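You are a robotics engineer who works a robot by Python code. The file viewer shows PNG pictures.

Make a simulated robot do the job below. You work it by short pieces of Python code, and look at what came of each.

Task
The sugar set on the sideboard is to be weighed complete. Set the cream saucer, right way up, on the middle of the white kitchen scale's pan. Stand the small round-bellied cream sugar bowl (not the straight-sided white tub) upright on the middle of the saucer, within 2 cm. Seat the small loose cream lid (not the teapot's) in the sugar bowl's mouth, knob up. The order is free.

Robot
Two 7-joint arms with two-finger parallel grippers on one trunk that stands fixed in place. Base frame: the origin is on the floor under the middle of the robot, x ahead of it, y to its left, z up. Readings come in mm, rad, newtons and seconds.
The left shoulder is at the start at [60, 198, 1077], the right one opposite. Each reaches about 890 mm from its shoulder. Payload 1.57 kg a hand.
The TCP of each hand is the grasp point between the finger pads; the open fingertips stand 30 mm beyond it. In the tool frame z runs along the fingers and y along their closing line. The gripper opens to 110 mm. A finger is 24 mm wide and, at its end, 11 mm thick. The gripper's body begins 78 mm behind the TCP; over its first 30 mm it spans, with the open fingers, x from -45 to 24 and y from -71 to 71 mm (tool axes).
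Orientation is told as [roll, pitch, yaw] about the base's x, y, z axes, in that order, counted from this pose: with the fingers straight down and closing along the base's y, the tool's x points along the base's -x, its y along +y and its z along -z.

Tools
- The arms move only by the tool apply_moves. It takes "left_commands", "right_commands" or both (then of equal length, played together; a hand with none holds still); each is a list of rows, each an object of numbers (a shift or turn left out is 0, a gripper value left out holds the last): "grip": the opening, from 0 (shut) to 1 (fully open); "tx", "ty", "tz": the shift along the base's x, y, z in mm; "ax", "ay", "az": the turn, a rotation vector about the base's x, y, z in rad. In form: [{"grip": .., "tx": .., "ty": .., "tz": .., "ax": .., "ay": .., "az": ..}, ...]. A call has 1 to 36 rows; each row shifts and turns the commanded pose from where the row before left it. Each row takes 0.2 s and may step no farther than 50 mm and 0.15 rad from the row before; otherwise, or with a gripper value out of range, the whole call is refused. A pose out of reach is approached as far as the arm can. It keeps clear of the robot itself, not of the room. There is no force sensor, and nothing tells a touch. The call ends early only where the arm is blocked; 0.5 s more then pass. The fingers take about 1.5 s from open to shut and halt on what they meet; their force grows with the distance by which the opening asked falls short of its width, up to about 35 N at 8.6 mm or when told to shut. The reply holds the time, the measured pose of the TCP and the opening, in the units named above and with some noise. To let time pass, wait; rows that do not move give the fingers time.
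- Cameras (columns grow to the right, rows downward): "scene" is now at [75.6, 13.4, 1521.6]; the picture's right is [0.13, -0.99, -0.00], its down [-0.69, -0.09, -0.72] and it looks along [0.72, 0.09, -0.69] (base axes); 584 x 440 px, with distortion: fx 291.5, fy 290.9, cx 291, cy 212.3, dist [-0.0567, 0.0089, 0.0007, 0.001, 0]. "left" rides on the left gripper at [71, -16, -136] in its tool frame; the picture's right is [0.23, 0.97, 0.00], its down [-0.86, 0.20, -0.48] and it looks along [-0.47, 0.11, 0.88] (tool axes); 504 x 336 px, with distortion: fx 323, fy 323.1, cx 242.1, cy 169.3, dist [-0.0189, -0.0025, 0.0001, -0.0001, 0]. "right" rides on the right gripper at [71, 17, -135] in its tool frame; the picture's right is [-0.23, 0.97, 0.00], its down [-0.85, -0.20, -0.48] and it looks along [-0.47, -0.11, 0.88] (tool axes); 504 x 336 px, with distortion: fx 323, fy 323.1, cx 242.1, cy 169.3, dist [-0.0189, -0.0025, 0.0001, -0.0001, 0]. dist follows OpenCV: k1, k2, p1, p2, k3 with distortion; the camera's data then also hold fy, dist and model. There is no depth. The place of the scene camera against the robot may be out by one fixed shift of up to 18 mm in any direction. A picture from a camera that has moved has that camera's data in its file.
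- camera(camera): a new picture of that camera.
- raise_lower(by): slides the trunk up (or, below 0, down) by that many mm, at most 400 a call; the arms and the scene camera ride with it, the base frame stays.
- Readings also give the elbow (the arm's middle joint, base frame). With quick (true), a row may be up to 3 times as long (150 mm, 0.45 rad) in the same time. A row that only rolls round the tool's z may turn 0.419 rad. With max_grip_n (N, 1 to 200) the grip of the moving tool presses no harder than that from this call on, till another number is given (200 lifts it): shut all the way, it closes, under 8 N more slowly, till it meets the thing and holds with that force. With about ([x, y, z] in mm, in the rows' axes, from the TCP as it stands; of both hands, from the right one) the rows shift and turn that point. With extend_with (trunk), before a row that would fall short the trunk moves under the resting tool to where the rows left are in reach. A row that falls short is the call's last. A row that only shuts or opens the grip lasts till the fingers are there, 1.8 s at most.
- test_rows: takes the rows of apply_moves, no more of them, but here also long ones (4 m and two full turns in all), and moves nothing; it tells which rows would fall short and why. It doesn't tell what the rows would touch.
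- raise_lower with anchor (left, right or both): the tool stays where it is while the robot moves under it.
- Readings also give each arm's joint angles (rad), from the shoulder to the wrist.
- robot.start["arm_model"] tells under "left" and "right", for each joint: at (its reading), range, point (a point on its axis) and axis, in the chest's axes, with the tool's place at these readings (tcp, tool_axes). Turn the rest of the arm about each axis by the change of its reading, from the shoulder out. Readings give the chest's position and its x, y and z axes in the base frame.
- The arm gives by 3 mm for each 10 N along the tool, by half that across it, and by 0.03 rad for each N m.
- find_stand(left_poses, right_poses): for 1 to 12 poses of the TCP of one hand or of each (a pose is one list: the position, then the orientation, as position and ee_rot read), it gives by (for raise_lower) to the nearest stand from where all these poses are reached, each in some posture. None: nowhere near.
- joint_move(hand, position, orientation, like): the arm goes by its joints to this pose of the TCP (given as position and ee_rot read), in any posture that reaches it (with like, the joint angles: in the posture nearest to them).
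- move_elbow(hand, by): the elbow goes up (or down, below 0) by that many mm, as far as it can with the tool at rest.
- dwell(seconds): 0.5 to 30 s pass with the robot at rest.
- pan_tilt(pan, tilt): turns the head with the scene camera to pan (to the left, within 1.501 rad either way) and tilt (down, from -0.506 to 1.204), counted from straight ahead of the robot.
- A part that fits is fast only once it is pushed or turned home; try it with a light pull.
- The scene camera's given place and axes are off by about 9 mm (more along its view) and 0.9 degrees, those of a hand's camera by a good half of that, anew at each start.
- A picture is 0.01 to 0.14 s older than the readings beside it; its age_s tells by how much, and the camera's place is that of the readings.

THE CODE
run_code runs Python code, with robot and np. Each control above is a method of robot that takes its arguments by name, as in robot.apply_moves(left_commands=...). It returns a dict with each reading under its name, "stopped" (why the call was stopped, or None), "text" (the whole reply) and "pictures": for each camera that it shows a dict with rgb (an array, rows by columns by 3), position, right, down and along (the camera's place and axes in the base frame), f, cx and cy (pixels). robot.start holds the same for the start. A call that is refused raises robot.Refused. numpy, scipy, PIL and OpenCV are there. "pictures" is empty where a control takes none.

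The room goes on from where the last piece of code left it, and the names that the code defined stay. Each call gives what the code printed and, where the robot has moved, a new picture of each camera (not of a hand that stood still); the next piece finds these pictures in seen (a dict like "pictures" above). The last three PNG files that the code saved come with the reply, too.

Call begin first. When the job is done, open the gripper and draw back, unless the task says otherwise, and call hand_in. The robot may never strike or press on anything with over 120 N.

Request:
begin()

```text
The code runs in /workdir/runs/start0.
time_s: 0.0
left_position: [500.9, 203.6, 1091.8]
left_ee_rot: [-0.001, 0.0, 0.0]
left_width: 110.1
left_joint angles: [-0.766, 0.321, -0.721, 1.55, -0.143, 1.372, 0.098]
left_elbow: [165.7, 234.8, 1367.5]
right_position: [374.1, -114.6, 1106.7]
right_ee_rot: [0.0, 0.001, 0.001]
right_width: 110.4
right_joint angles: [-0.389, -0.021, 0.113, 1.939, -0.307, 1.405, 0.581]
right_elbow: [82.1, -288.6, 1372.5]
trunk travel left (down, up): [-525.0, 65.0]
chest position: [0.9, -1.2, 1077.5]
chest axes: [[1.0, -0.0004, -0.0013], [0.0004, 1.0, 0.0], [0.0013, 0.0, 1.0]]
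head pan, tilt: [0.127, 0.764]
at 0 s; pictures: scene, right, left
```

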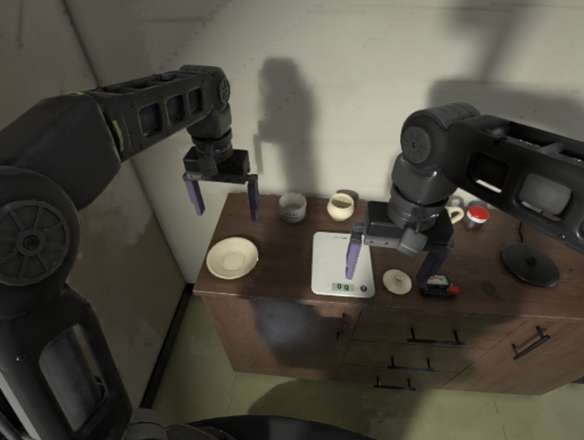

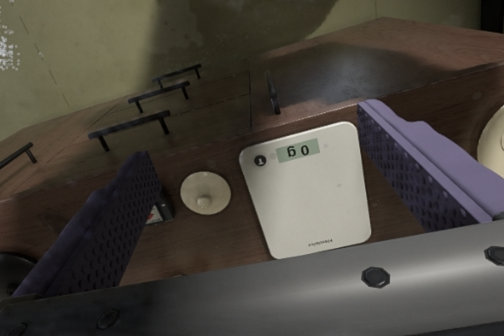

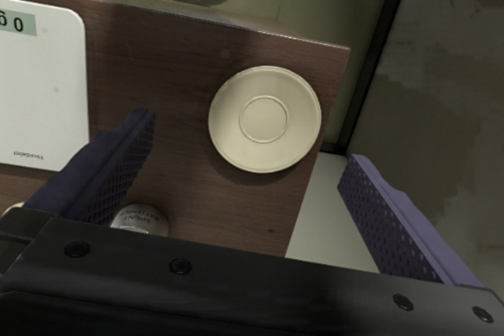

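```python
import cv2, json
from PIL import Image
s=robot.start
print(s.keys())
for k,p in s['pictures'].items():
    print(k,{a:(b if a!='rgb' else b.shape) for a,b in p.items()})
print(s['arm_model'])
def up(img,name,box=None,k=3):
    im=Image.fromarray(img)
    if box: im=im.crop(box)
    im=im.resize((int(im.width*k),int(im.height*k)),Image.BICUBIC); im.save(name)
up(s['pictures']['scene']['rgb'],'a.png',(180,150,584,340),4)
up(s['pictures']['left']['rgb'],'b.png',None,2.5)
up(s['pictures']['right']['rgb'],'c.png',None,2.5)
```

```text
dict_keys(['stopped', 'text', 'time_s', 'left_position', 'left_ee_rot', 'left_width', 'left_joint angles', 'left_elbow', 'right_position', 'right_ee_rot', 'right_width', 'right_joint angles', 'right_elbow', 'trunk travel left (down, up)', 'chest position', 'chest axes', 'head pan, tilt', 'pictures', 'arm_model'])
scene {'position': array([  75.6,   13.4, 1521.6]), 'right': array([ 1.274e-01, -9.919e-01, -1.000e-04]), 'down': array([-0.6868, -0.0881, -0.7214]), 'along': array([ 0.7156,  0.092 , -0.6925]), 'f': 291.5, 'cx': 291.0, 'cy': 212.3, 'fy': 290.9, 'dist': array([-0.0567,  0.0089,  0.0007,  0.001 ,  0.    ]), 'model': 'radial', 'age_s': 0.029, 'rgb': (440, 584, 3)}
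right {'position': array([ 302.8,  -98.5, 1242.4]), 'right': array([2.277e-01, 9.737e-01, 2.000e-04]), 'down': array([ 0.855 , -0.2   ,  0.4785]), 'along': array([ 0.466 , -0.1087, -0.8781]), 'f': 323.0, 'cx': 242.1, 'cy': 169.3, 'fy': 323.1, 'dist': array([-0.0189, -0.0025,  0.0001, -0.0001,  0.    ]), 'model': 'radial', 'age_s': 0.054, 'rgb': (336, 504, 3)}
left {'position': array([ 430. ,  187.1, 1227. ]), 'right': array([-2.266e-01,  9.740e-01,  7.000e-04]), 'down': array([0.8557, 0.1988, 0.4776]), 'along': array([ 0.4652,  0.1088, -0.8786]), 'f': 323.0, 'cx': 242.1, 'cy': 169.3, 'fy': 323.1, 'dist': array([-0.0189, -0.0025,  0.0001, -0.0001,  0.    ]), 'model': 'radial', 'age_s': 0.027, 'rgb': (336, 504, 3)}
{'left': {'at': [-0.7662, 0.32097, -0.72065, 1.55055, -0.14242, 1.37218, 0.09844], 'range': [[-2.25147, 2.25147], [-1.46608, 2.05949], [-2.56563, 2.56563], [0.03491, 2.56563], [-2.86234, 2.86234], [-1.41372, 1.41372], [-3.00197, 3.00197]], 'point': [[58.8, 143.4, -150.2], [58.6, 198.4, 0.3], [79.5, 209.5, 89.6], [163.3, 231.7, 290.3], [275.4, 225.8, 304.4], [497.7, 203.7, 259.9], [497.9, 203.8, 189.9]], 'axis': [[-0.0012, 0.3429, 0.9394], [0.6937, 0.6769, -0.2462], [-0.2261, -0.1199, -0.9667], [0.07, 0.9878, -0.1389], [-0.976, 0.0967, 0.1954], [0.0986, 0.9951, 0.0003], [-0.0019, -0.0001, 1.0]], 'slides': [False, False, False, False, False, False, False], 'tcp': [498.2, 203.8, 16.9], 'tool_axes': [[-1.0, 0.0003, -0.0019], [0.0003, 1.0, 0.0001], [0.0019, 0.0001, -1.0]]}, 'right': {'at': [-0.38956, -0.02112, 0.11292, 1.93941, -0.30735, 1.40482, 0.58137], 'range': [[-2.25147, 2.25147], [-1.46608, 2.05949], [-2.56563, 2.56563], [0.03491, 2.56563], [-2.86234, 2.86234], [-1.41372, 1.41372], [-3.00197, 3.00197]], 'point': [[58.8, -143.5, -150.3], [58.6, -198.5, 0.3], [56.7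, -230.8, 86.8], [83.9, -290.3, 295.4], [182.9, -238.3, 311.8], [370.8, -114.9, 274.5], [370.9, -114.9, 204.5]], 'axis': [[0.0012, 0.3429, -0.9394], [-0.3802, 0.869, 0.3168], [-0.0207, -0.3504, 0.9364], [-0.4819, 0.8241, 0.2977], [0.8246, 0.5414, -0.1639], [-0.549, 0.8358, -0.0008], [0.0015, 0.0001, -1.0]], 'slides': [False, False, False, False, False, False, False], 'tcp': [371.2, -114.9, 31.4], 'tool_axes': [[-1.0, 0.0002, -0.0015], [0.0002, 1.0, 0.0], [0.0015, 0.0001, -1.0]]}}
at 0 s; pictures: a.png, b.png, c.png
```

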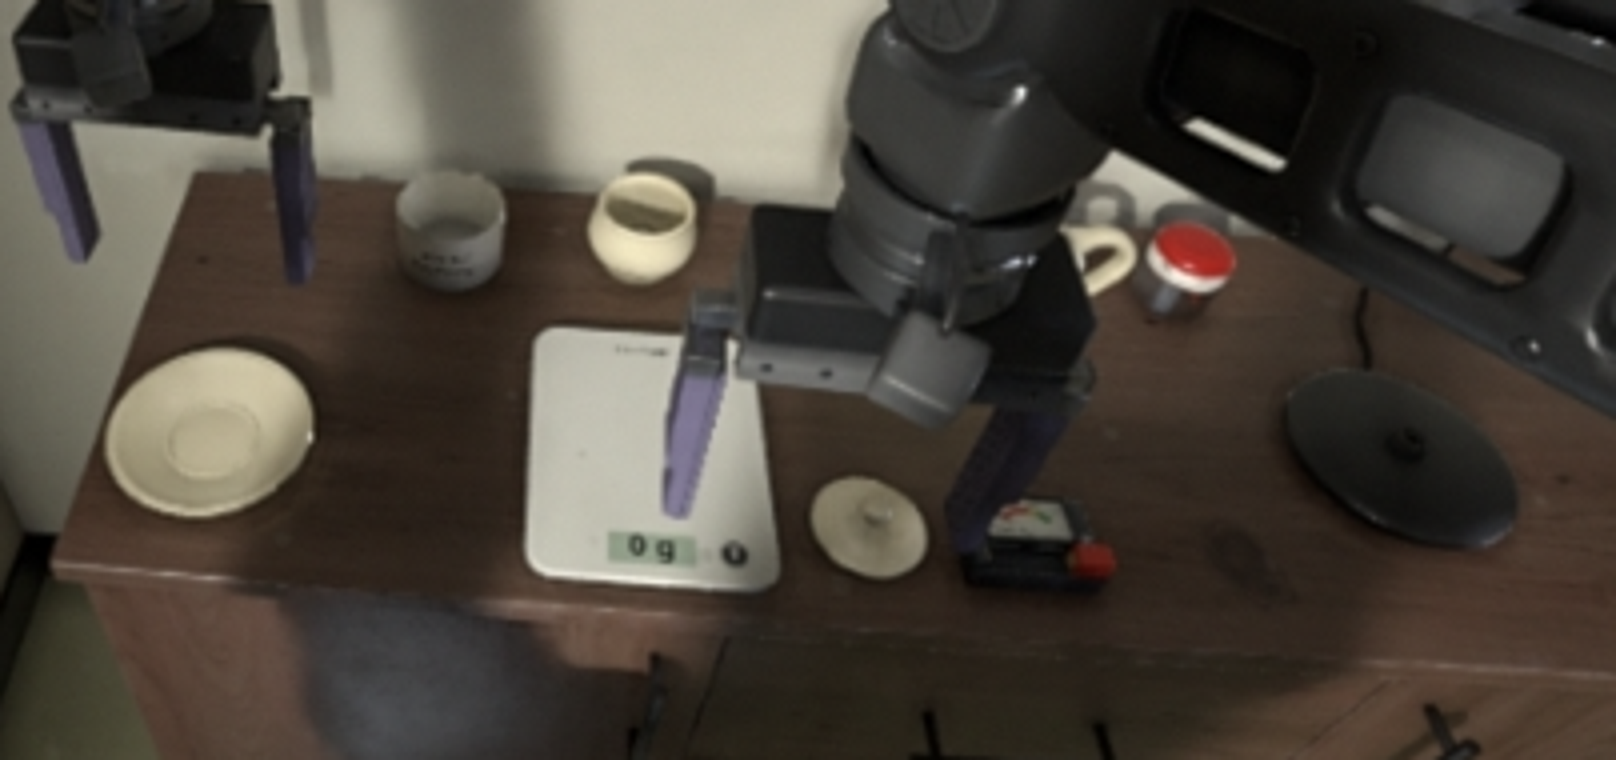

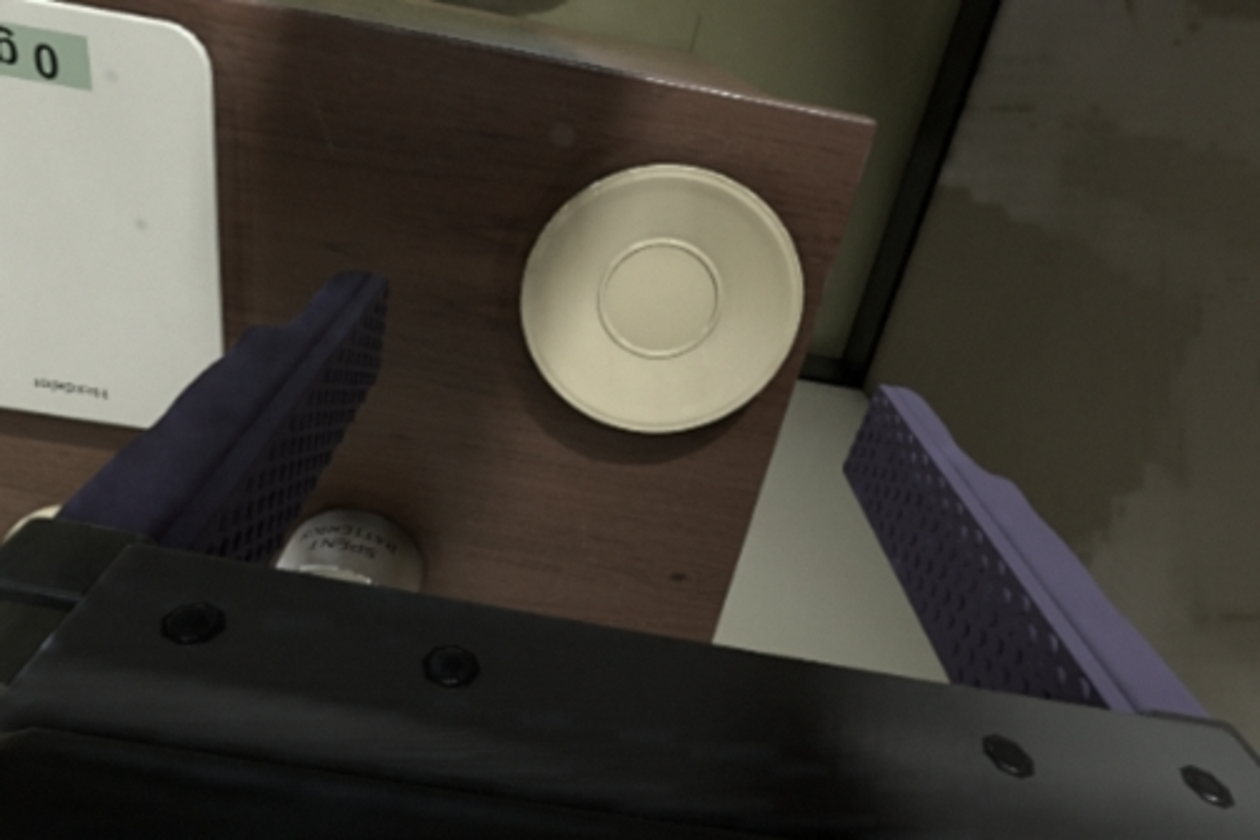

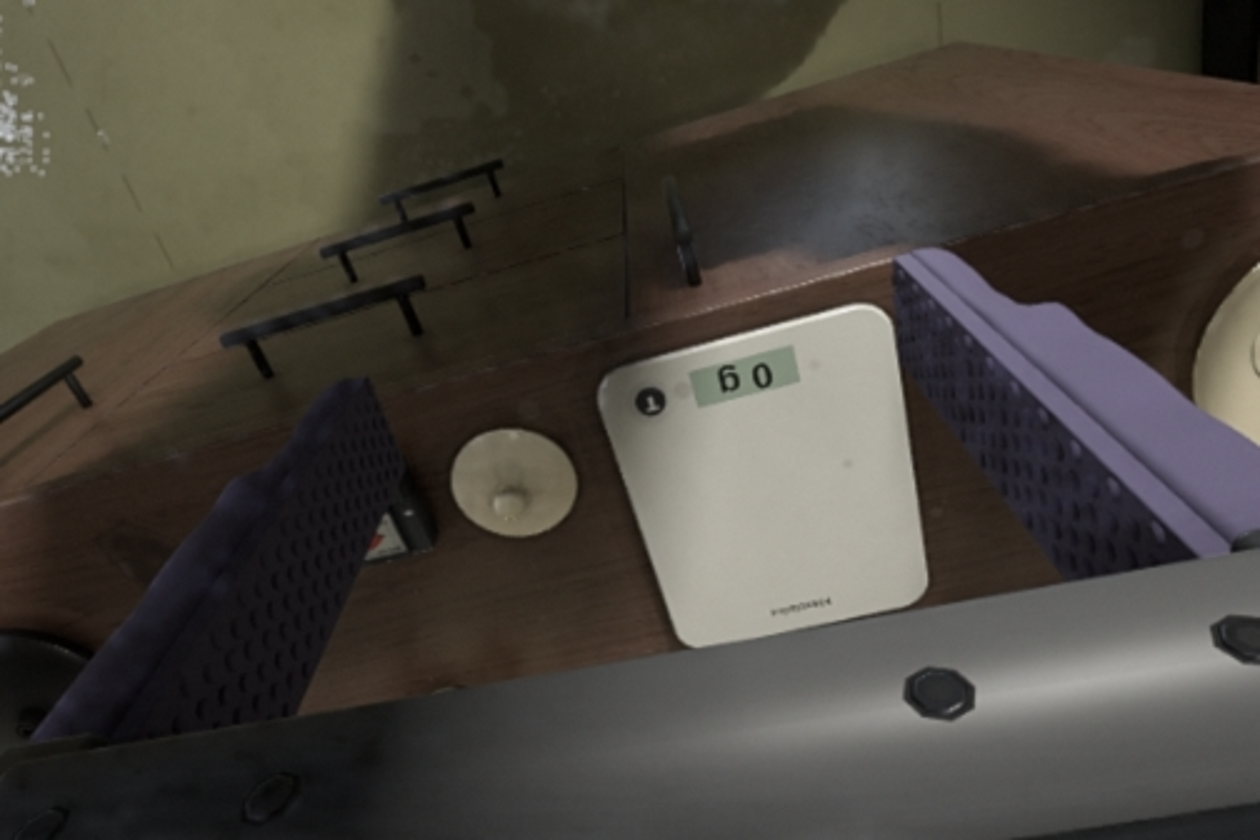

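```python
from scipy.spatial.transform import Rotation as Rot
from scipy.optimize import least_squares
def Kd(p): return np.array([[p['f'],0,p['cx']],[0,p['fy'],p['cy']],[0,0,1.]]), np.array(p['dist'],float)
def Rc(p): return np.stack([p['right'],p['down'],p['along']],1)
def ray(p,uv):
    K,d=Kd(p); uv=np.array(uv,float).reshape(-1,1,2)
    n=cv2.undistortPointsIter(uv,K,d,None,None,(3,50,1e-9)).reshape(-1,2)
    v=np.c_[n,np.ones(len(n))]@Rc(p).T
    return v/np.linalg.norm(v,axis=1,keepdims=True)
def onz(p,uv,z):
    v=ray(p,uv); o=np.array(p['position']); t=(z-o[2])/v[:,2]
    r=o+v*t[:,None]
    return r[0] if len(r)==1 else r
def proj(p,X):
    K,d=Kd(p); X=np.array(X,float).reshape(-1,3)
    c=(X-p['position'])@Rc(p)
    uv,_=cv2.projectPoints(c,np.zeros(3),np.zeros(3),K,d)
    return uv.reshape(-1,2)
def tri(obs):
    A=np.zeros((3,3));b=np.zeros(3)
    for p,uv in obs:
        v=ray(p,uv)[0];M=np.eye(3)-np.outer(v,v);A+=M;b+=M@p['position']
    X=np.linalg.solve(A,b)
    return X.round(1),[np.round(proj(p,X)[0]-uv,1).tolist() for p,uv in obs]
P0=s['pictures']
S=lambda x,y:(180+(x+.5)/4-.5,150+(y+.5)/4-.5)
H=lambda x,y:((x+.5)/2.5-.5,(y+.5)/2.5-.5)
print('speck',tri([(P0['scene'],S(581,454)),(P0['left'],H(141,224)),(P0['right'],H(848,463))]))
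print('speck LR',tri([(P0['left'],H(141,224)),(P0['right'],H(848,463))]))
print('zero',tri([(P0['scene'],S(637,546)),(P0['left'],H(46,62)),(P0['right'],H(762,376))]))
print('zero LR',tri([(P0['left'],H(46,62)),(P0['right'],H(762,376))]))
print('button',tri([(P0['scene'],S(734,554)),(P0['right'],H(651,401))]))
print('knob',tri([(P0['scene'],S(876,514)),(P0['right'],H(510,504))]))
print('saucer',tri([(P0['scene'],S(213,440)),(P0['left'],H(659,298))]))
print('knot',tri([(P0['scene'],S(203,260)),(P0['left'],H(678,577))]))
print('corner',tri([(P0['scene'],S(53,566)),(P0['left'],H(876,121))]))
```

```text
speck (array([583.2, -15.9, 832. ]), [[-1.3, 1.6], [-2.2, 0.8], [-0.4, 2.4]])
speck LR (array([582.2, -14.5, 828.7]), [[0.3, -0.4], [-0.0, 0.5]])
zero (array([516.2, -57.9, 827.5]), [[-1.2, 1.2], [-1.8, 0.0], [-0.6, 2.2]])
zero LR (array([515.3, -56.7, 825.1]), [[0.5, -0.7], [-0.1, 0.8]])
button (array([ 491.8, -118. ,  873.3]), [[0.2, 0.3], [0.6, 0.5]])
knob (array([ 521.2, -202.9,  893.6]), [[-0.8, -0.6], [-1.6, -0.6]])
saucer (array([556.1, 243.3, 847.8]), [[-0.1, 0.0], [-0.2, 0.1]])
knot (array([688.9, 283.8, 893.2]), [[-0.8, 0.3], [-1.9, 0.7]])
corner (array([454.6, 327.4, 825.4]), [[1.2, 0.1], [2.7, 0.2]])
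at 0 s; pictures: none, as the robot has not moved
```

```python
print('floor corner',onz(P0['scene'],(193,289),0),onz(P0['scene'],(160,385),0), onz(P0['left'],H(866,392),0))
for z in (810,):
    print('top corners',onz(P0['scene'],[S(53,566),S(195,173),S(1616,680),S(750,205)],z))
R0=np.diag([-1.,1,-1])
def Rof(rpy): return Rot.from_euler('xyz',rpy).as_matrix()@R0
def rpyof(R): return Rot.from_matrix(R@R0.T).as_euler('xyz')
last=dict(s)
cmd={h:[np.array(s[h+'_position'],float),Rof(s[h+'_ee_rot'])] for h in('left','right')}
LOG=[]
def keep(r):
    for k,v in r.items():
        if k!='pictures': last[k]=v
    return r
def st(r=None):
    r=r or last
    for h in('left','right'):
        print(h,r[h+'_position'],r[h+'_ee_rot'],r[h+'_width'],'elbow',r[h+'_elbow'],'q',r[h+'_joint angles'])
    print('t',r['time_s'],'chest',r['chest position'],'stopped',r['stopped'])
def mkrows(h,pos=None,R=None,step=35,astep=0.12,n=None,grip=None):
    p0,Ra=cmd[h]
    pos=p0 if pos is None else np.array(pos,float); R=Ra if R is None else R
    d=pos-p0; rv=Rot.from_matrix(R@Ra.T).as_rotvec()
    if n is None: n=int(max(1,np.ceil(np.linalg.norm(d)/step),np.ceil(np.linalg.norm(rv)/astep)))
    row=dict(tx=d[0]/n,ty=d[1]/n,tz=d[2]/n,ax=rv[0]/n,ay=rv[1]/n,az=rv[2]/n)
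    row={k:float(v) for k,v in row.items()}
    if grip is not None: row['grip']=float(grip)
    return [dict(row) for _ in range(n)],pos,R
def go(h,pos=None,R=None,step=35,astep=0.12,grip=None,**kw):
    rows,pos,R=mkrows(h,pos,R,step,astep,grip=grip)
    for i in range(0,len(rows),36):
        r=keep(robot.apply_moves(**{h+'_commands':rows[i:i+36]},**kw))
        if r['stopped']: 
            print('STOPPED',r['text']); cmd[h]=[np.array(r[h+'_position'],float),Rof(r[h+'_ee_rot'])]; return r
    cmd[h]=[pos,R]
    e=np.array(r[h+'_position'])-pos; ea=Rot.from_matrix(Rof(r[h+'_ee_rot'])@R.T).as_rotvec()
    print(h,'at',r[h+'_position'],r[h+'_ee_rot'],'w',r[h+'_width'],'err',e.round(1),ea.round(3))
    if np.linalg.norm(e)>5: print(r['text'])
    return r
def test(h,pos=None,R=None):
    rows,_,_=mkrows(h,pos,R,n=1)
    print(robot.test_rows(**{h+'_commands':rows})['text'])
V={}
def snap(c,name):
    r=robot.camera(camera=c); p=dict(r['pictures'][c]); p['cam']=c
    for h in('left','right'):
        if h+'_position' in r: p[h]=(np.array(r[h+'_position']),Rof(r[h+'_ee_rot']),r[h+'_width'])
        else: p[h]=(np.array(last[h+'_position']),Rof(last[h+'_ee_rot']),last[h+'_width'])
    V[name]=p; return p
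for c in('scene','left','right'): snap(c,c[0]+'0')
print(robot.camera(camera='left')['text'])
r=go('right',[374,-330,1130]); st()
```

```text
floor corner [917.33421324 711.32867141   0.        ] [392.62413067 682.29043373   0.        ] [919.66154459 754.813921     0.        ]
top corners [[ 462.73655178  337.71244503  810.        ]
 [ 886.69046872  357.84388361  810.        ]
 [ 501.86863141 -713.76927255  810.        ]
 [ 907.23905153 -162.75765372  810.        ]]
taken
right at [376.5, -300.4, 1125.3] [0.0, 0.001, 0.001] w 110.4 err [ 2.5 29.6 -4.7] [0. 0. 0.]
time_s: 2.3
left_position: [501.3, 203.3, 1092.0]
left_ee_rot: [-0.001, 0.002, 0.0]
left_width: 110.1
left_joint angles: [-0.764, 0.325, -0.719, 1.546, -0.14, 1.375, 0.098]
left_elbow: [169.4, 230.3, 1366.4]
right_position: [376.5, -300.4, 1125.3]
right_ee_rot: [0.0, 0.001, 0.001]
right_width: 110.4
right_joint angles: [1.176, -0.37, 0.925, 1.866, -0.044, 1.41, -0.265]
right_elbow: [53.8, -209.1, 1386.1]
right hand out of reach, approached as far as the arm can: row 7 (row 7: joint 6 at its end (1 is at the shoulder); short by 31.0 mm and 0.0 rad)
right joints allow a turn about the tool's z of: [3.316, -2.793]
trunk travel left (down, up): [-525.0, 65.0]
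chest position: [0.9, -1.4, 1077.4]
chest axes: [[1.0, 0.0, -0.0013], [0.0, 1.0, 0.0002], [0.0013, -0.0002, 1.0]]
head pan, tilt: [0.127, 0.764]
left [501.3, 203.3, 1092.0] [-0.001, 0.002, 0.0] 110.1 elbow [169.4, 230.3, 1366.4] q [-0.764, 0.325, -0.719, 1.546, -0.14, 1.375, 0.098]
right [376.5, -300.4, 1125.3] [0.0, 0.001, 0.001] 110.4 elbow [53.8, -209.1, 1386.1] q [1.176, -0.37, 0.925, 1.866, -0.044, 1.41, -0.265]
t 2.3 chest [0.9, -1.4, 1077.4] stopped None
at 2 s; pictures: scene, right
```

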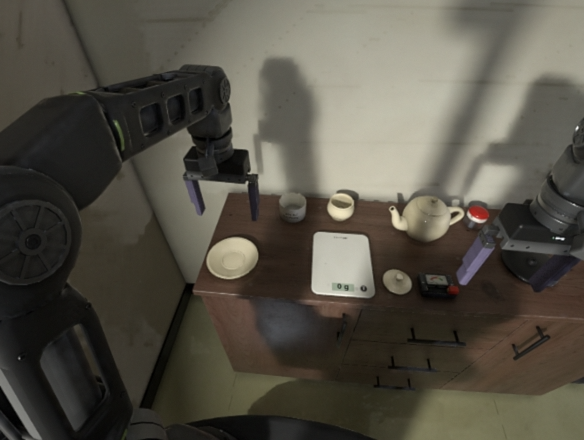

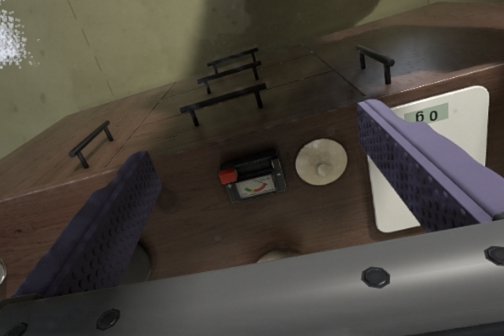

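```python
def sync(h): cmd[h]=[np.array(last[h+'_position'],float),Rof(last[h+'_ee_rot'])]
sync('right')
snap('scene','s1'); snap('right','r1')
r=go('right',[540,-190,1020],Rof([0,0,0])); robot.dwell(seconds=0.5); snap('right','r2')
r=go('right',[600,-60,1030],Rof([0,-0.35,0])); robot.dwell(seconds=0.5); snap('right','r3')
up(V['s1']['rgb'],'a.png',(180,150,584,340),4)
up(V['r2']['rgb'],'b.png',None,2.5)
up(V['r3']['rgb'],'c.png',None,2.5)
st()
```

```text
right at [539.2, -190.1, 1018.9] [-0.002, 0.003, 0.001] w 110.4 err [-0.8 -0.1 -1.1] [-0.002  0.003  0.001]
right at [597.2, -59.5, 1030.2] [-0.006, -0.349, -0.002] w 110.4 err [-2.8  0.5  0.2] [-0.006  0.001 -0.004]
left [501.1, 203.8, 1092.0] [-0.001, 0.002, 0.0] 110.1 elbow [164.6, 233.5, 1367.8] q [-0.768, 0.319, -0.721, 1.552, -0.143, 1.374, 0.099]
right [597.2, -59.5, 1030.2] [-0.006, -0.349, -0.002] 110.4 elbow [255.6, -272.4, 1306.4] q [0.054, 0.586, 0.632, 1.56, -0.925, 1.107, 0.853]
t 6.9 chest [1.4, 0.8, 1077.8] stopped None
at 7 s; pictures: scene, right, a.png, b.png, c.png
```

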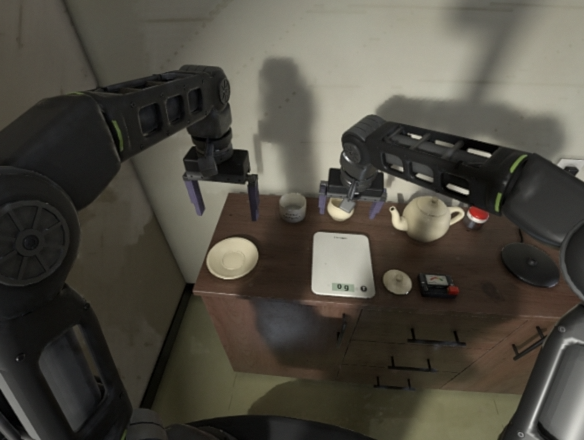

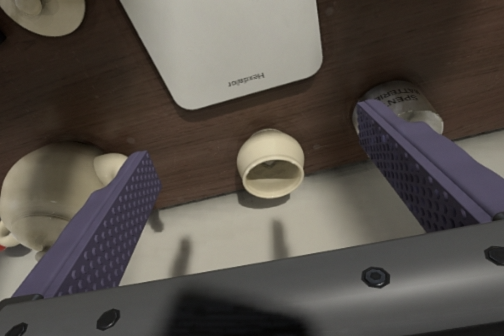

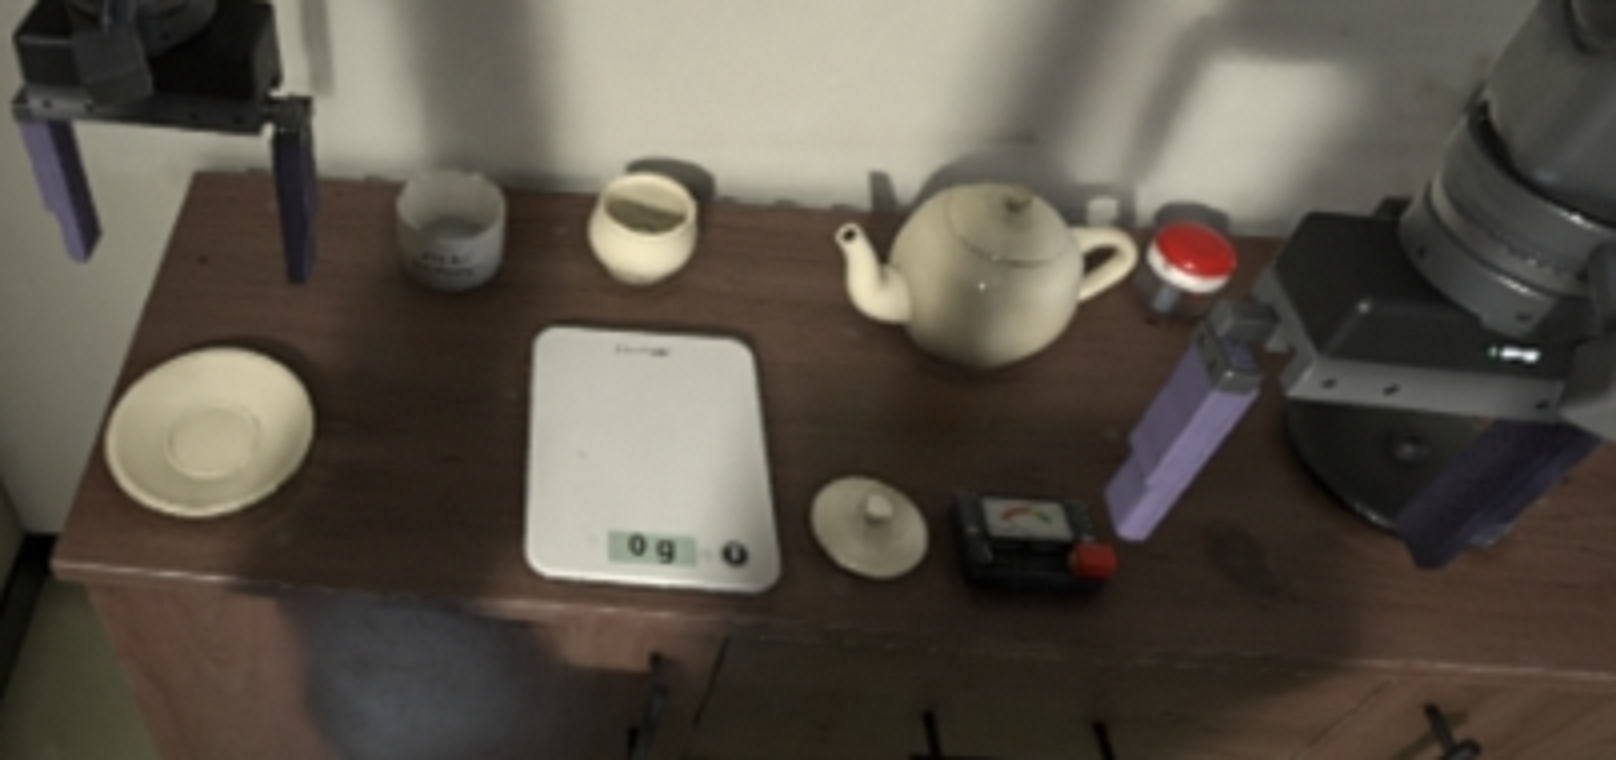

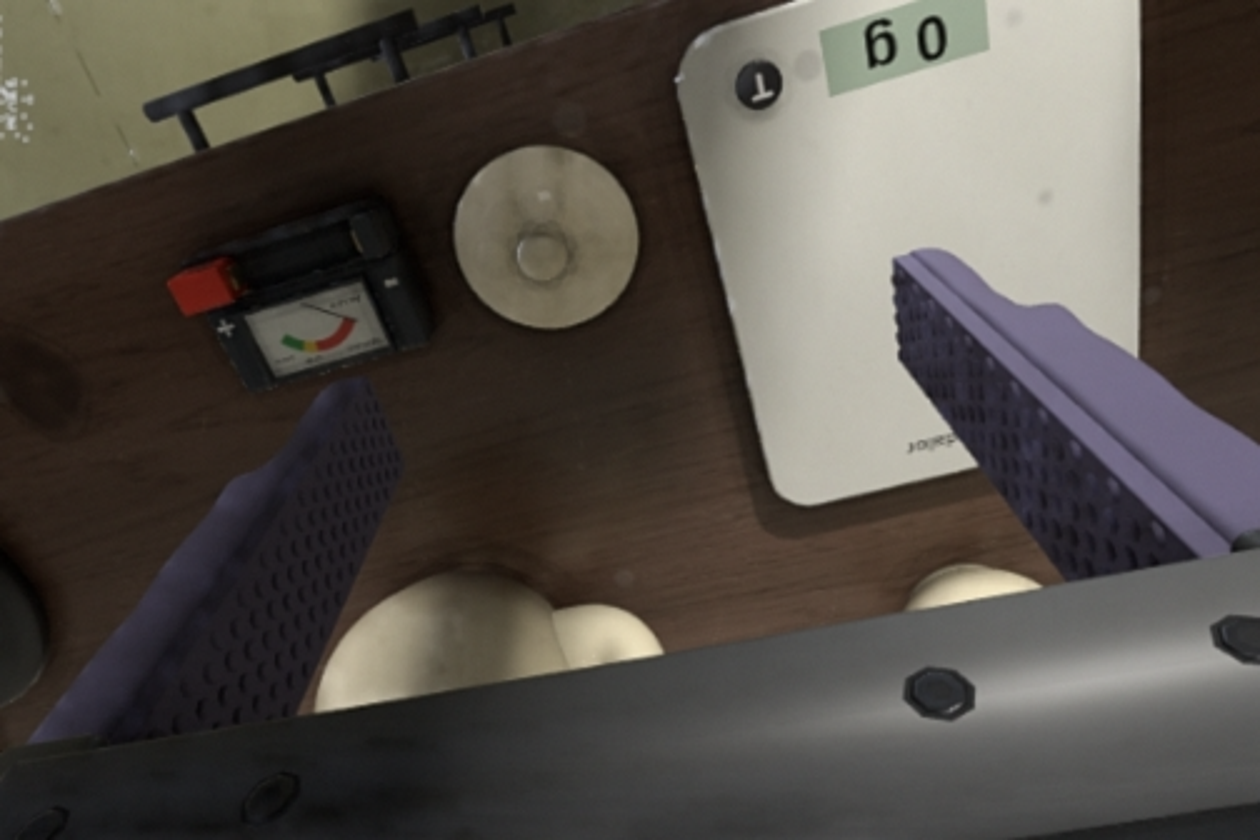

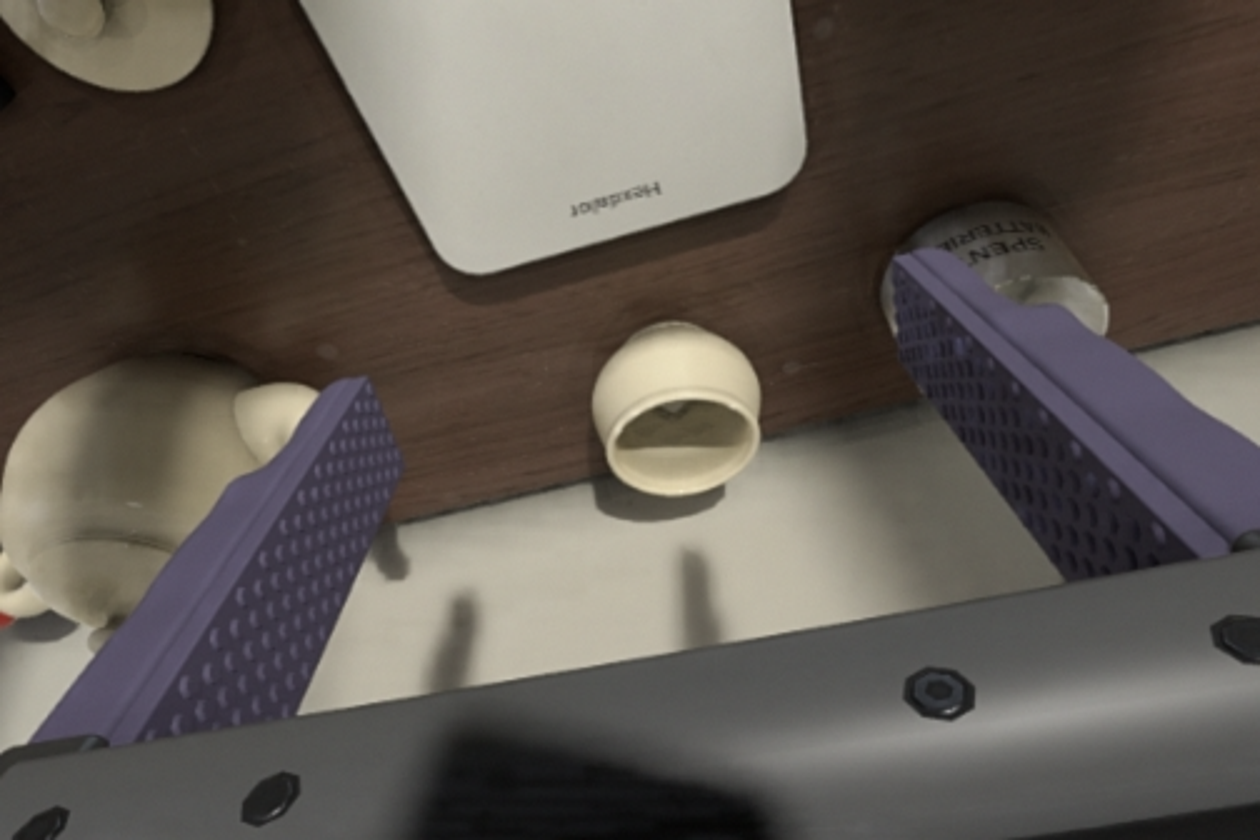

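```python
def look(h,name,pos,rpy,**kw):
    r=go(h,pos,Rof(rpy),**kw); keep(robot.dwell(seconds=0.5)); return snap(h,name)
look('right','r4',[740,-40,1010],[0,-0.1,0])
look('right','r5',[540,-70,980],[0,0,0])
look('right','r6',[520,-120,980],[0,-0.1,0.7])
up(V['r4']['rgb'],'a.png',None,2.5)
up(V['r5']['rgb'],'b.png',None,2.5)
up(V['r6']['rgb'],'c.png',None,2.5)
st()
```

```text
right at [694.4, -45.2, 1017.5] [0.001, -0.176, -0.003] w 110.4 err [-45.6  -5.2   7.5] [ 0.001 -0.076 -0.003]
time_s: 9.6
left_position: [501.2, 203.9, 1092.0]
left_ee_rot: [-0.001, 0.002, 0.0]
left_width: 110.1
left_joint angles: [-0.768, 0.318, -0.721, 1.55, -0.145, 1.377, 0.099]
left_elbow: [163.7, 232.0, 1368.2]
right_position: [694.4, -45.2, 1017.5]
right_ee_rot: [0.001, -0.176, -0.003]
right_width: 110.4
right_joint angles: [-0.396, 1.072, -0.194, 0.604, -0.216, 1.407, 0.309]
right_elbow: [328.7, -142.8, 1219.9]
right hand out of reach, approached as far as the arm can: row 4 (row 4: joint 6 at its end (1 is at the shoulder); short by 17.0 mm and 0.035 rad)
right joints allow a turn about the tool's z of: [2.793, -3.316]
trunk travel left (down, up): [-525.0, 65.0]
chest position: [3.0, 1.4, 1076.3]
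chest axes: [[1.0, 0.0, -0.0022], [0.0, 1.0, -0.0004], [0.0022, 0.0004, 1.0]]
head pan, tilt: [0.127, 0.764]
right at [494.5, -76.4, 986.8] [-0.001, -0.082, -0.005] w 110.4 err [-45.5  -6.4   6.8] [-0.001 -0.082 -0.005]
time_s: 12.3
left_position: [501.1, 203.8, 1092.0]
left_ee_rot: [-0.001, 0.002, 0.0]
left_width: 110.1
left_joint angles: [-0.766, 0.321, -0.719, 1.548, -0.143, 1.377, 0.099]
left_elbow: [164.6, 228.2, 1365.4]
right_position: [494.5, -76.4, 986.8]
right_ee_rot: [-0.001, -0.082, -0.005]
right_width: 110.4
right_joint angles: [-0.586, 0.41, -0.241, 1.798, -0.314, 1.016, 0.529]
right_elbow: [193.8, -218.9, 1352.7]
right joints allow a turn about the tool's z of: [3.316, -3.84]
trunk travel left (down, up): [-525.0, 65.0]
chest position: [1.7, 0.1, 1076.2]
chest axes: [[1.0, 0.0, -0.0017], [0.0, 1.0, -0.0002], [0.0017, 0.0002, 1.0]]
head pan, tilt: [0.127, 0.764]
right at [475.5, -124.4, 988.7] [-0.001, -0.179, 0.702] w 110.4 err [-44.5  -4.4   8.7] [ 0.05  -0.061  0.002]
time_s: 14.4
left_position: [501.1, 203.5, 1092.1]
left_ee_rot: [-0.001, 0.002, 0.0]
left_width: 110.1
left_joint angles: [-0.766, 0.321, -0.719, 1.546, -0.141, 1.377, 0.098]
left_elbow: [164.6, 228.2, 1365.4]
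right_position: [475.5, -124.4, 988.7]
right_ee_rot: [-0.001, -0.179, 0.702]
right_width: 110.4
right_joint angles: [-0.387, 0.211, -0.154, 1.986, -0.293, 0.887, -0.307]
right_elbow: [153.4, -270.3, 1364.4]
right joints allow a turn about the tool's z of: [4.363, -2.793]
trunk travel left (down, up): [-525.0, 65.0]
chest position: [1.5, -0.2, 1076.2]
chest axes: [[1.0, 0.0, -0.0015], [0.0, 1.0, 0.0], [0.0015, 0.0, 1.0]]
head pan, tilt: [0.127, 0.764]
left [501.1, 203.5, 1092.1] [-0.001, 0.002, 0.0] 110.1 elbow [164.6, 228.2, 1365.4] q [-0.766, 0.321, -0.719, 1.546, -0.141, 1.377, 0.098]
right [475.7, -124.9, 988.2] [0.001, -0.178, 0.698] 110.4 elbow [153.4, -270.3, 1364.4] q [-0.387, 0.211, -0.155, 1.986, -0.295, 0.887, -0.305]
t 14.9 chest [1.5, -0.2, 1076.2] stopped None
at 15 s; pictures: scene, right, a.png, b.png, c.png
```

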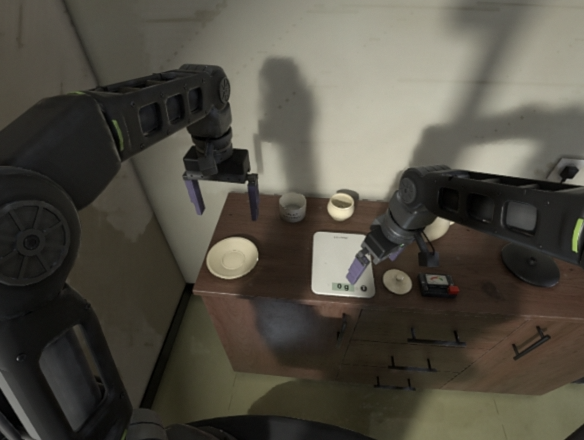

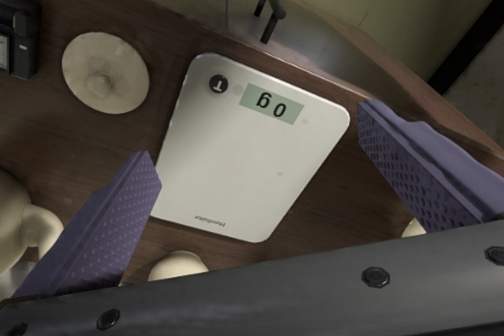

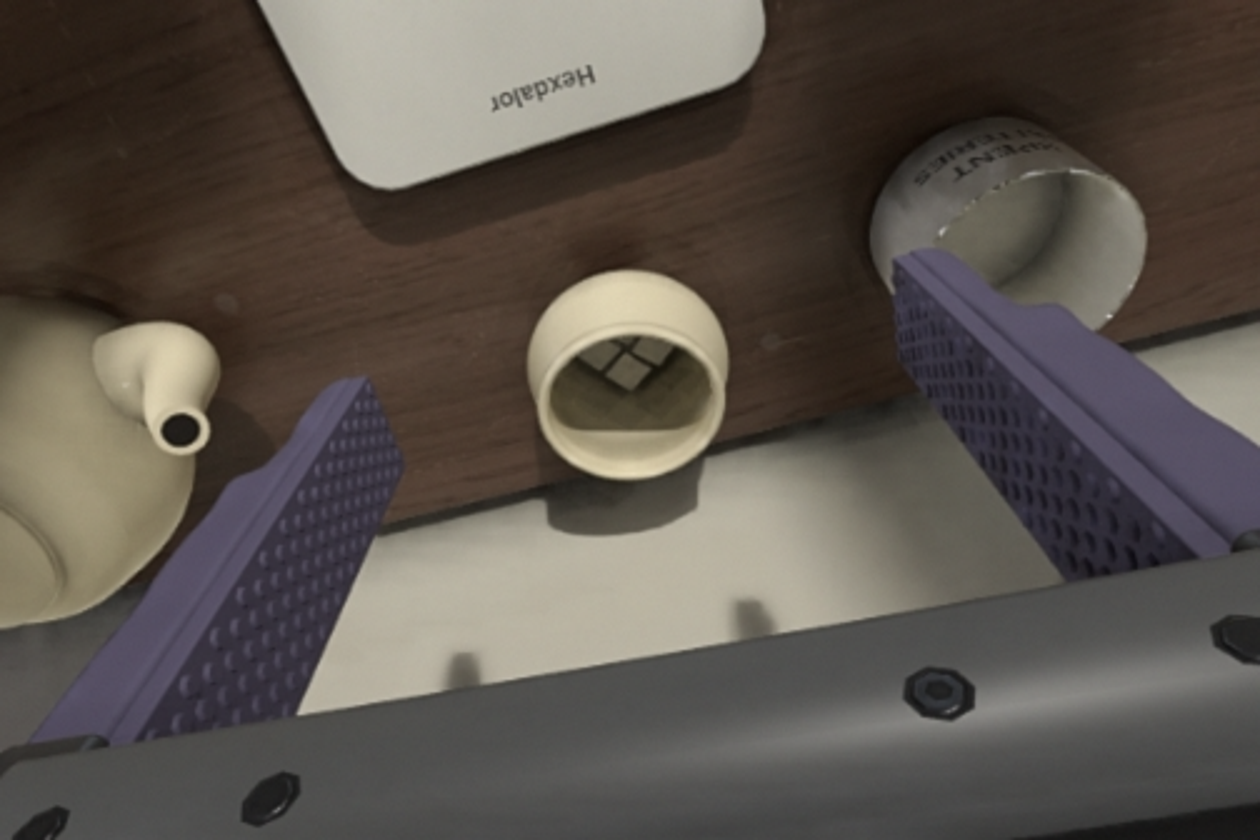

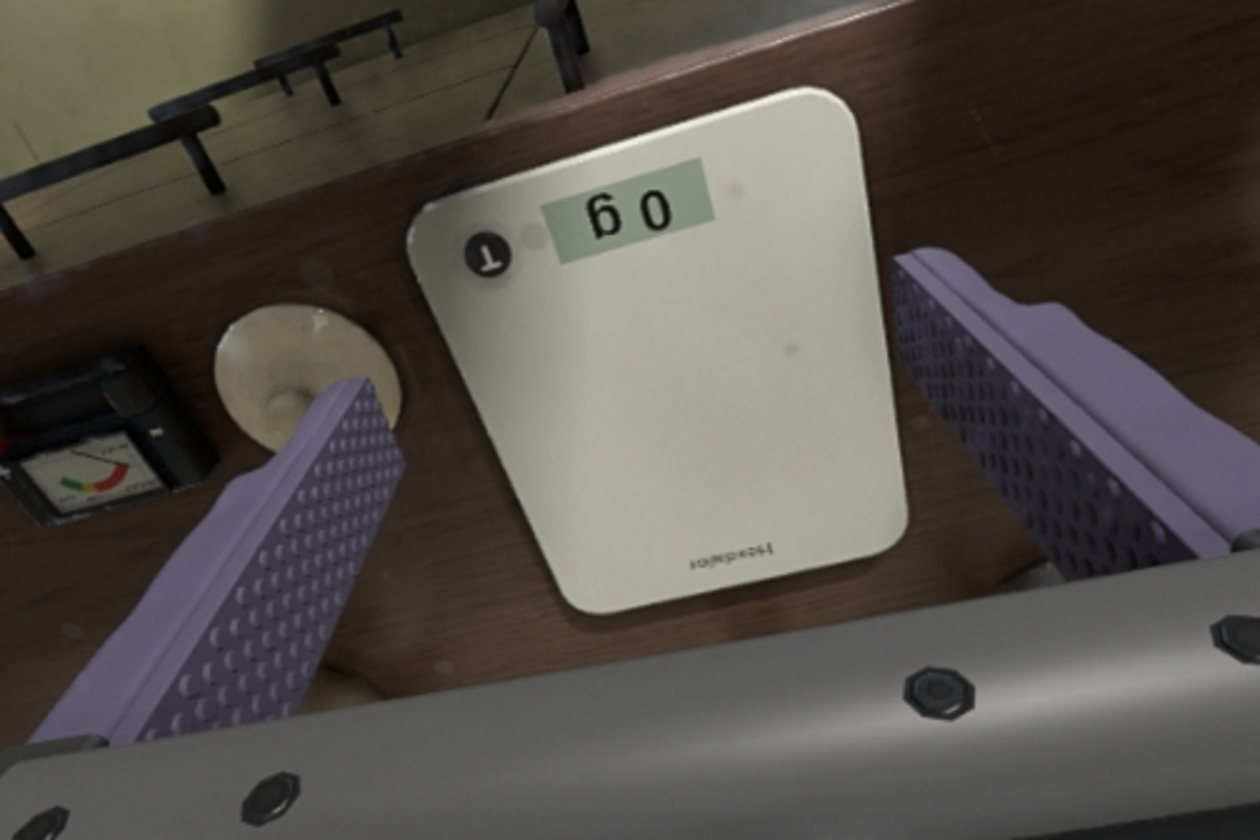

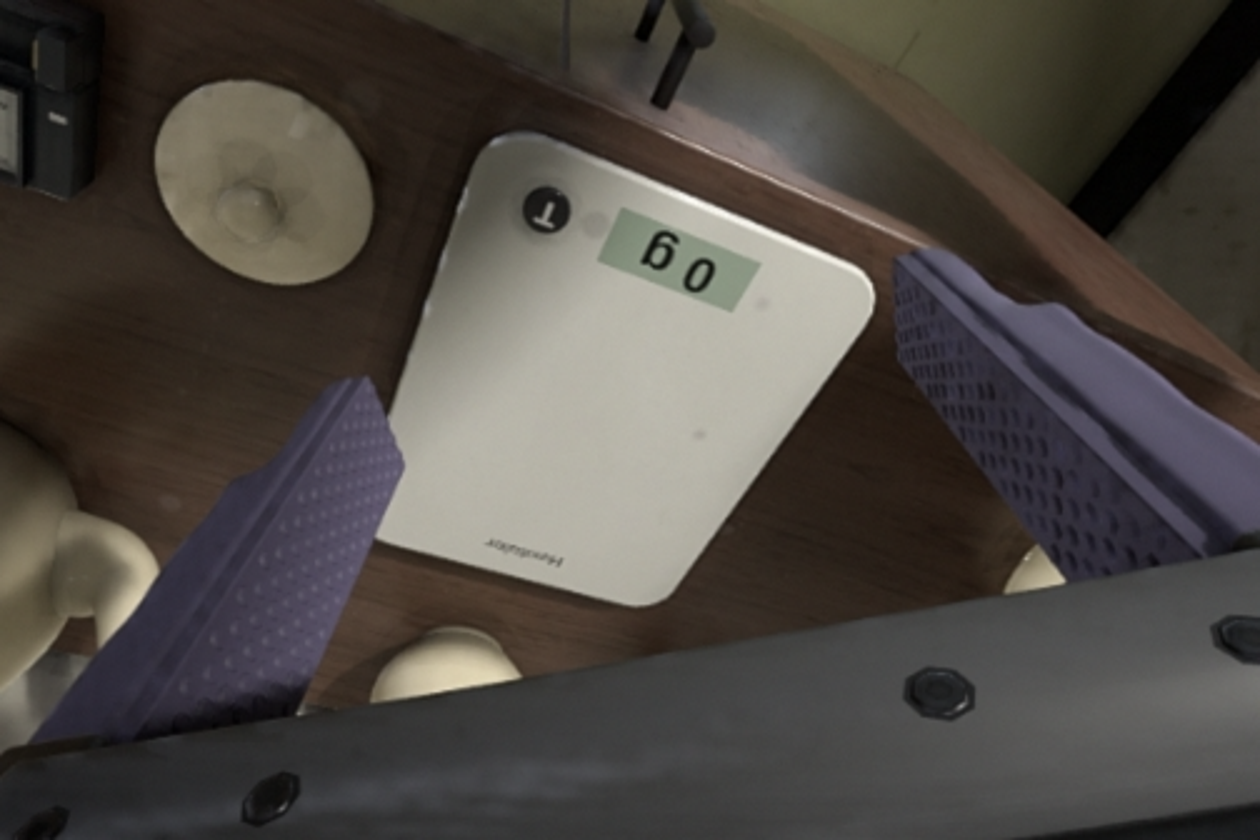

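```python
class Short(Exception): pass
def go(h,pos=None,R=None,step=35,astep=0.12,grip=None,quiet=False,**kw):
    rows,pos,R=mkrows(h,pos,R,step,astep,grip=grip)
    for i in range(0,len(rows),36):
        r=keep(robot.apply_moves(**{h+'_commands':rows[i:i+36]},**kw))
        if r['stopped'] or 'out of reach' in r['text'] or 'short by' in r['text']:
            print('STOPPED',r['text']); sync(h); raise Short()
    cmd[h]=[pos,R]
    e=np.array(r[h+'_position'])-pos; ea=Rot.from_matrix(Rof(r[h+'_ee_rot'])@R.T).as_rotvec()
    if not quiet: print(h,'at',r[h+'_position'],r[h+'_ee_rot'],'w',r[h+'_width'],'err',e.round(1),ea.round(3))
    if np.linalg.norm(e)>8: print(r['text']); sync(h); raise Short()
    return r
sync('right')
look('right','r7',[560,-90,960],[0,0.1,-0.6])
look('right','r8',[430,-100,930],[0,-0.5,0])
look('right','r9',[430,-170,880],[0,-0.7,0])
up(V['r7']['rgb'],'a.png',None,2.5)
up(V['r8']['rgb'],'b.png',None,2.5)
up(V['r9']['rgb'],'c.png',None,2.5)
st()
```

```text
right at [557.4, -91.3, 959.3] [-0.003, 0.094, -0.602] w 110.4 err [-2.6 -1.3 -0.7] [-0.006 -0.003 -0.002]
right at [429.0, -99.3, 929.3] [-0.002, -0.506, 0.005] w 110.4 err [-1.   0.7 -0.7] [-0.002 -0.006  0.004]
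STOPPED time_s: 21.3
left_position: [501.1, 203.6, 1092.1]
left_ee_rot: [-0.001, 0.002, 0.0]
left_width: 110.1
left_joint angles: [-0.764, 0.323, -0.719, 1.548, -0.141, 1.374, 0.098]
left_elbow: [165.3, 229.3, 1368.4]
right_position: [431.8, -121.5, 911.7]
right_ee_rot: [-0.002, -0.562, 0.002]
right_width: 110.4
right_joint angles: [-1.105, 0.201, -0.777, 2.56, -1.6, 0.342, 1.787]
right_elbow: [121.1, -237.9, 1379.9]
right hand out of reach, approached as far as the arm can: row 2 (row 2: joint 4 at its end (1 is at the shoulder); short by 30.0 mm and 0.07 rad)
right joints allow a turn about the tool's z of: [1.222, -4.712]
trunk travel left (down, up): [-525.0, 65.0]
chest position: [1.4, 1.1, 1077.4]
chest axes: [[1.0, 0.0, -0.0013], [0.0, 1.0, -0.0001], [0.0013, 0.0001, 1.0]]
head pan, tilt: [0.127, 0.764]
Traceback (most recent call last):
  File "code6", line 17, in <module>
    look('right','r9',[430,-170,880],[0,-0.7,0])
    ~~~~^^^^^^^^^^^^^^^^^^^^^^^^^^^^^^^^^^^^^^^^
  File "code5", line 3, in look
    r=go(h,pos,Rof(rpy),**kw); keep(robot.dwell(seconds=0.5)); return snap(h,name)
  File "code6", line 8, in go
    print('STOPPED',r['text']); sync(h); raise Short()
                                         ^^^^^^^^^^^^^
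Short
at 21 s; pictures: scene, right
```

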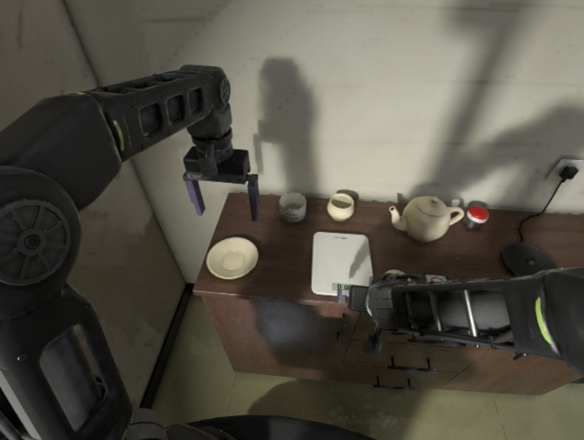

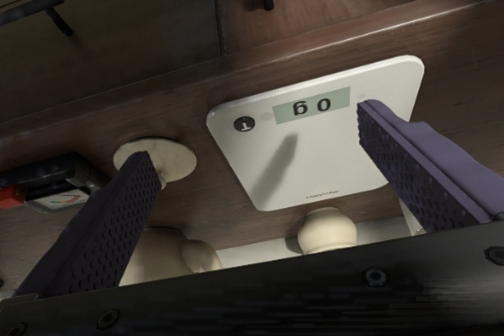

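```python
snap('right','r9')
look('right','r10',[470,-200,900],[0,-0.56,0])
go('right',[470,-200,1000],Rof([0,-0.2,0]))
go('right',[450,-330,1040],Rof([0,-0.2,0]))
look('left','l1',[560,230,980],[0,0,0])
look('left','l2',[520,30,980],[0,0,0])
look('left','l3',[530,60,980],[0,-0.1,-0.7])
look('left','l4',[560,0,960],[0,0.1,0.6])
def sheet(names,fn,k=2,cols=2):
    ims=[cv2.resize(V[n]['rgb'],None,fx=k,fy=k,interpolation=cv2.INTER_CUBIC) for n in names]
    while len(ims)%cols: ims.append(np.zeros_like(ims[0]))
    Image.fromarray(np.vstack([np.hstack(ims[i:i+cols]) for i in range(0,len(ims),cols)])).save(fn)
sheet(['r7','r8','r9','r10'],'a.png')
sheet(['l1','l2','l3','l4'],'b.png')
st()
```

```text
right at [468.2, -200.8, 899.4] [-0.002, -0.562, 0.002] w 110.4 err [-1.8 -0.8 -0.6] [-0.002 -0.002  0.001]
right at [468.6, -200.9, 1000.8] [-0.001, -0.205, -0.003] w 110.4 err [-1.4 -0.9  0.8] [-0.001 -0.005 -0.003]
right at [449.7, -328.4, 1041.0] [0.003, -0.206, -0.005] w 110.4 err [-0.3  1.6  1. ] [ 0.003 -0.006 -0.004]
left at [559.5, 230.1, 979.8] [-0.001, 0.002, 0.0] w 110.1 err [-0.5  0.1 -0.2] [-0.001  0.002  0.   ]
left at [520.8, 29.2, 979.0] [0.001, 0.002, 0.0] w 110.1 err [ 0.8 -0.8 -1. ] [ 0.001  0.002 -0.   ]
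left at [530.0, 60.5, 983.1] [-0.002, -0.1, -0.702] w 110.1 err [0.  0.5 3.1] [-0.002  0.001 -0.002]
left at [559.2, -0.1, 961.8] [0.005, 0.097, 0.596] w 110.1 err [-0.8 -0.1  1.8] [ 0.006  0.    -0.004]
left [559.2, -0.2, 961.8] [0.006, 0.096, 0.596] 110.1 elbow [264.7, 100.1, 1289.1] q [-0.77, 0.909, -0.634, 1.251, 0.237, 1.276, 0.822]
right [449.3, -330.2, 1041.6] [-0.001, -0.205, -0.004] 110.4 elbow [71.6, -326.0, 1359.6] q [-0.623, -0.103, -0.731, 1.972, -0.454, 1.033, 0.047]
t 36.5 chest [2.9, -1.4, 1075.1] stopped None
at 37 s; pictures: scene, right, left
```

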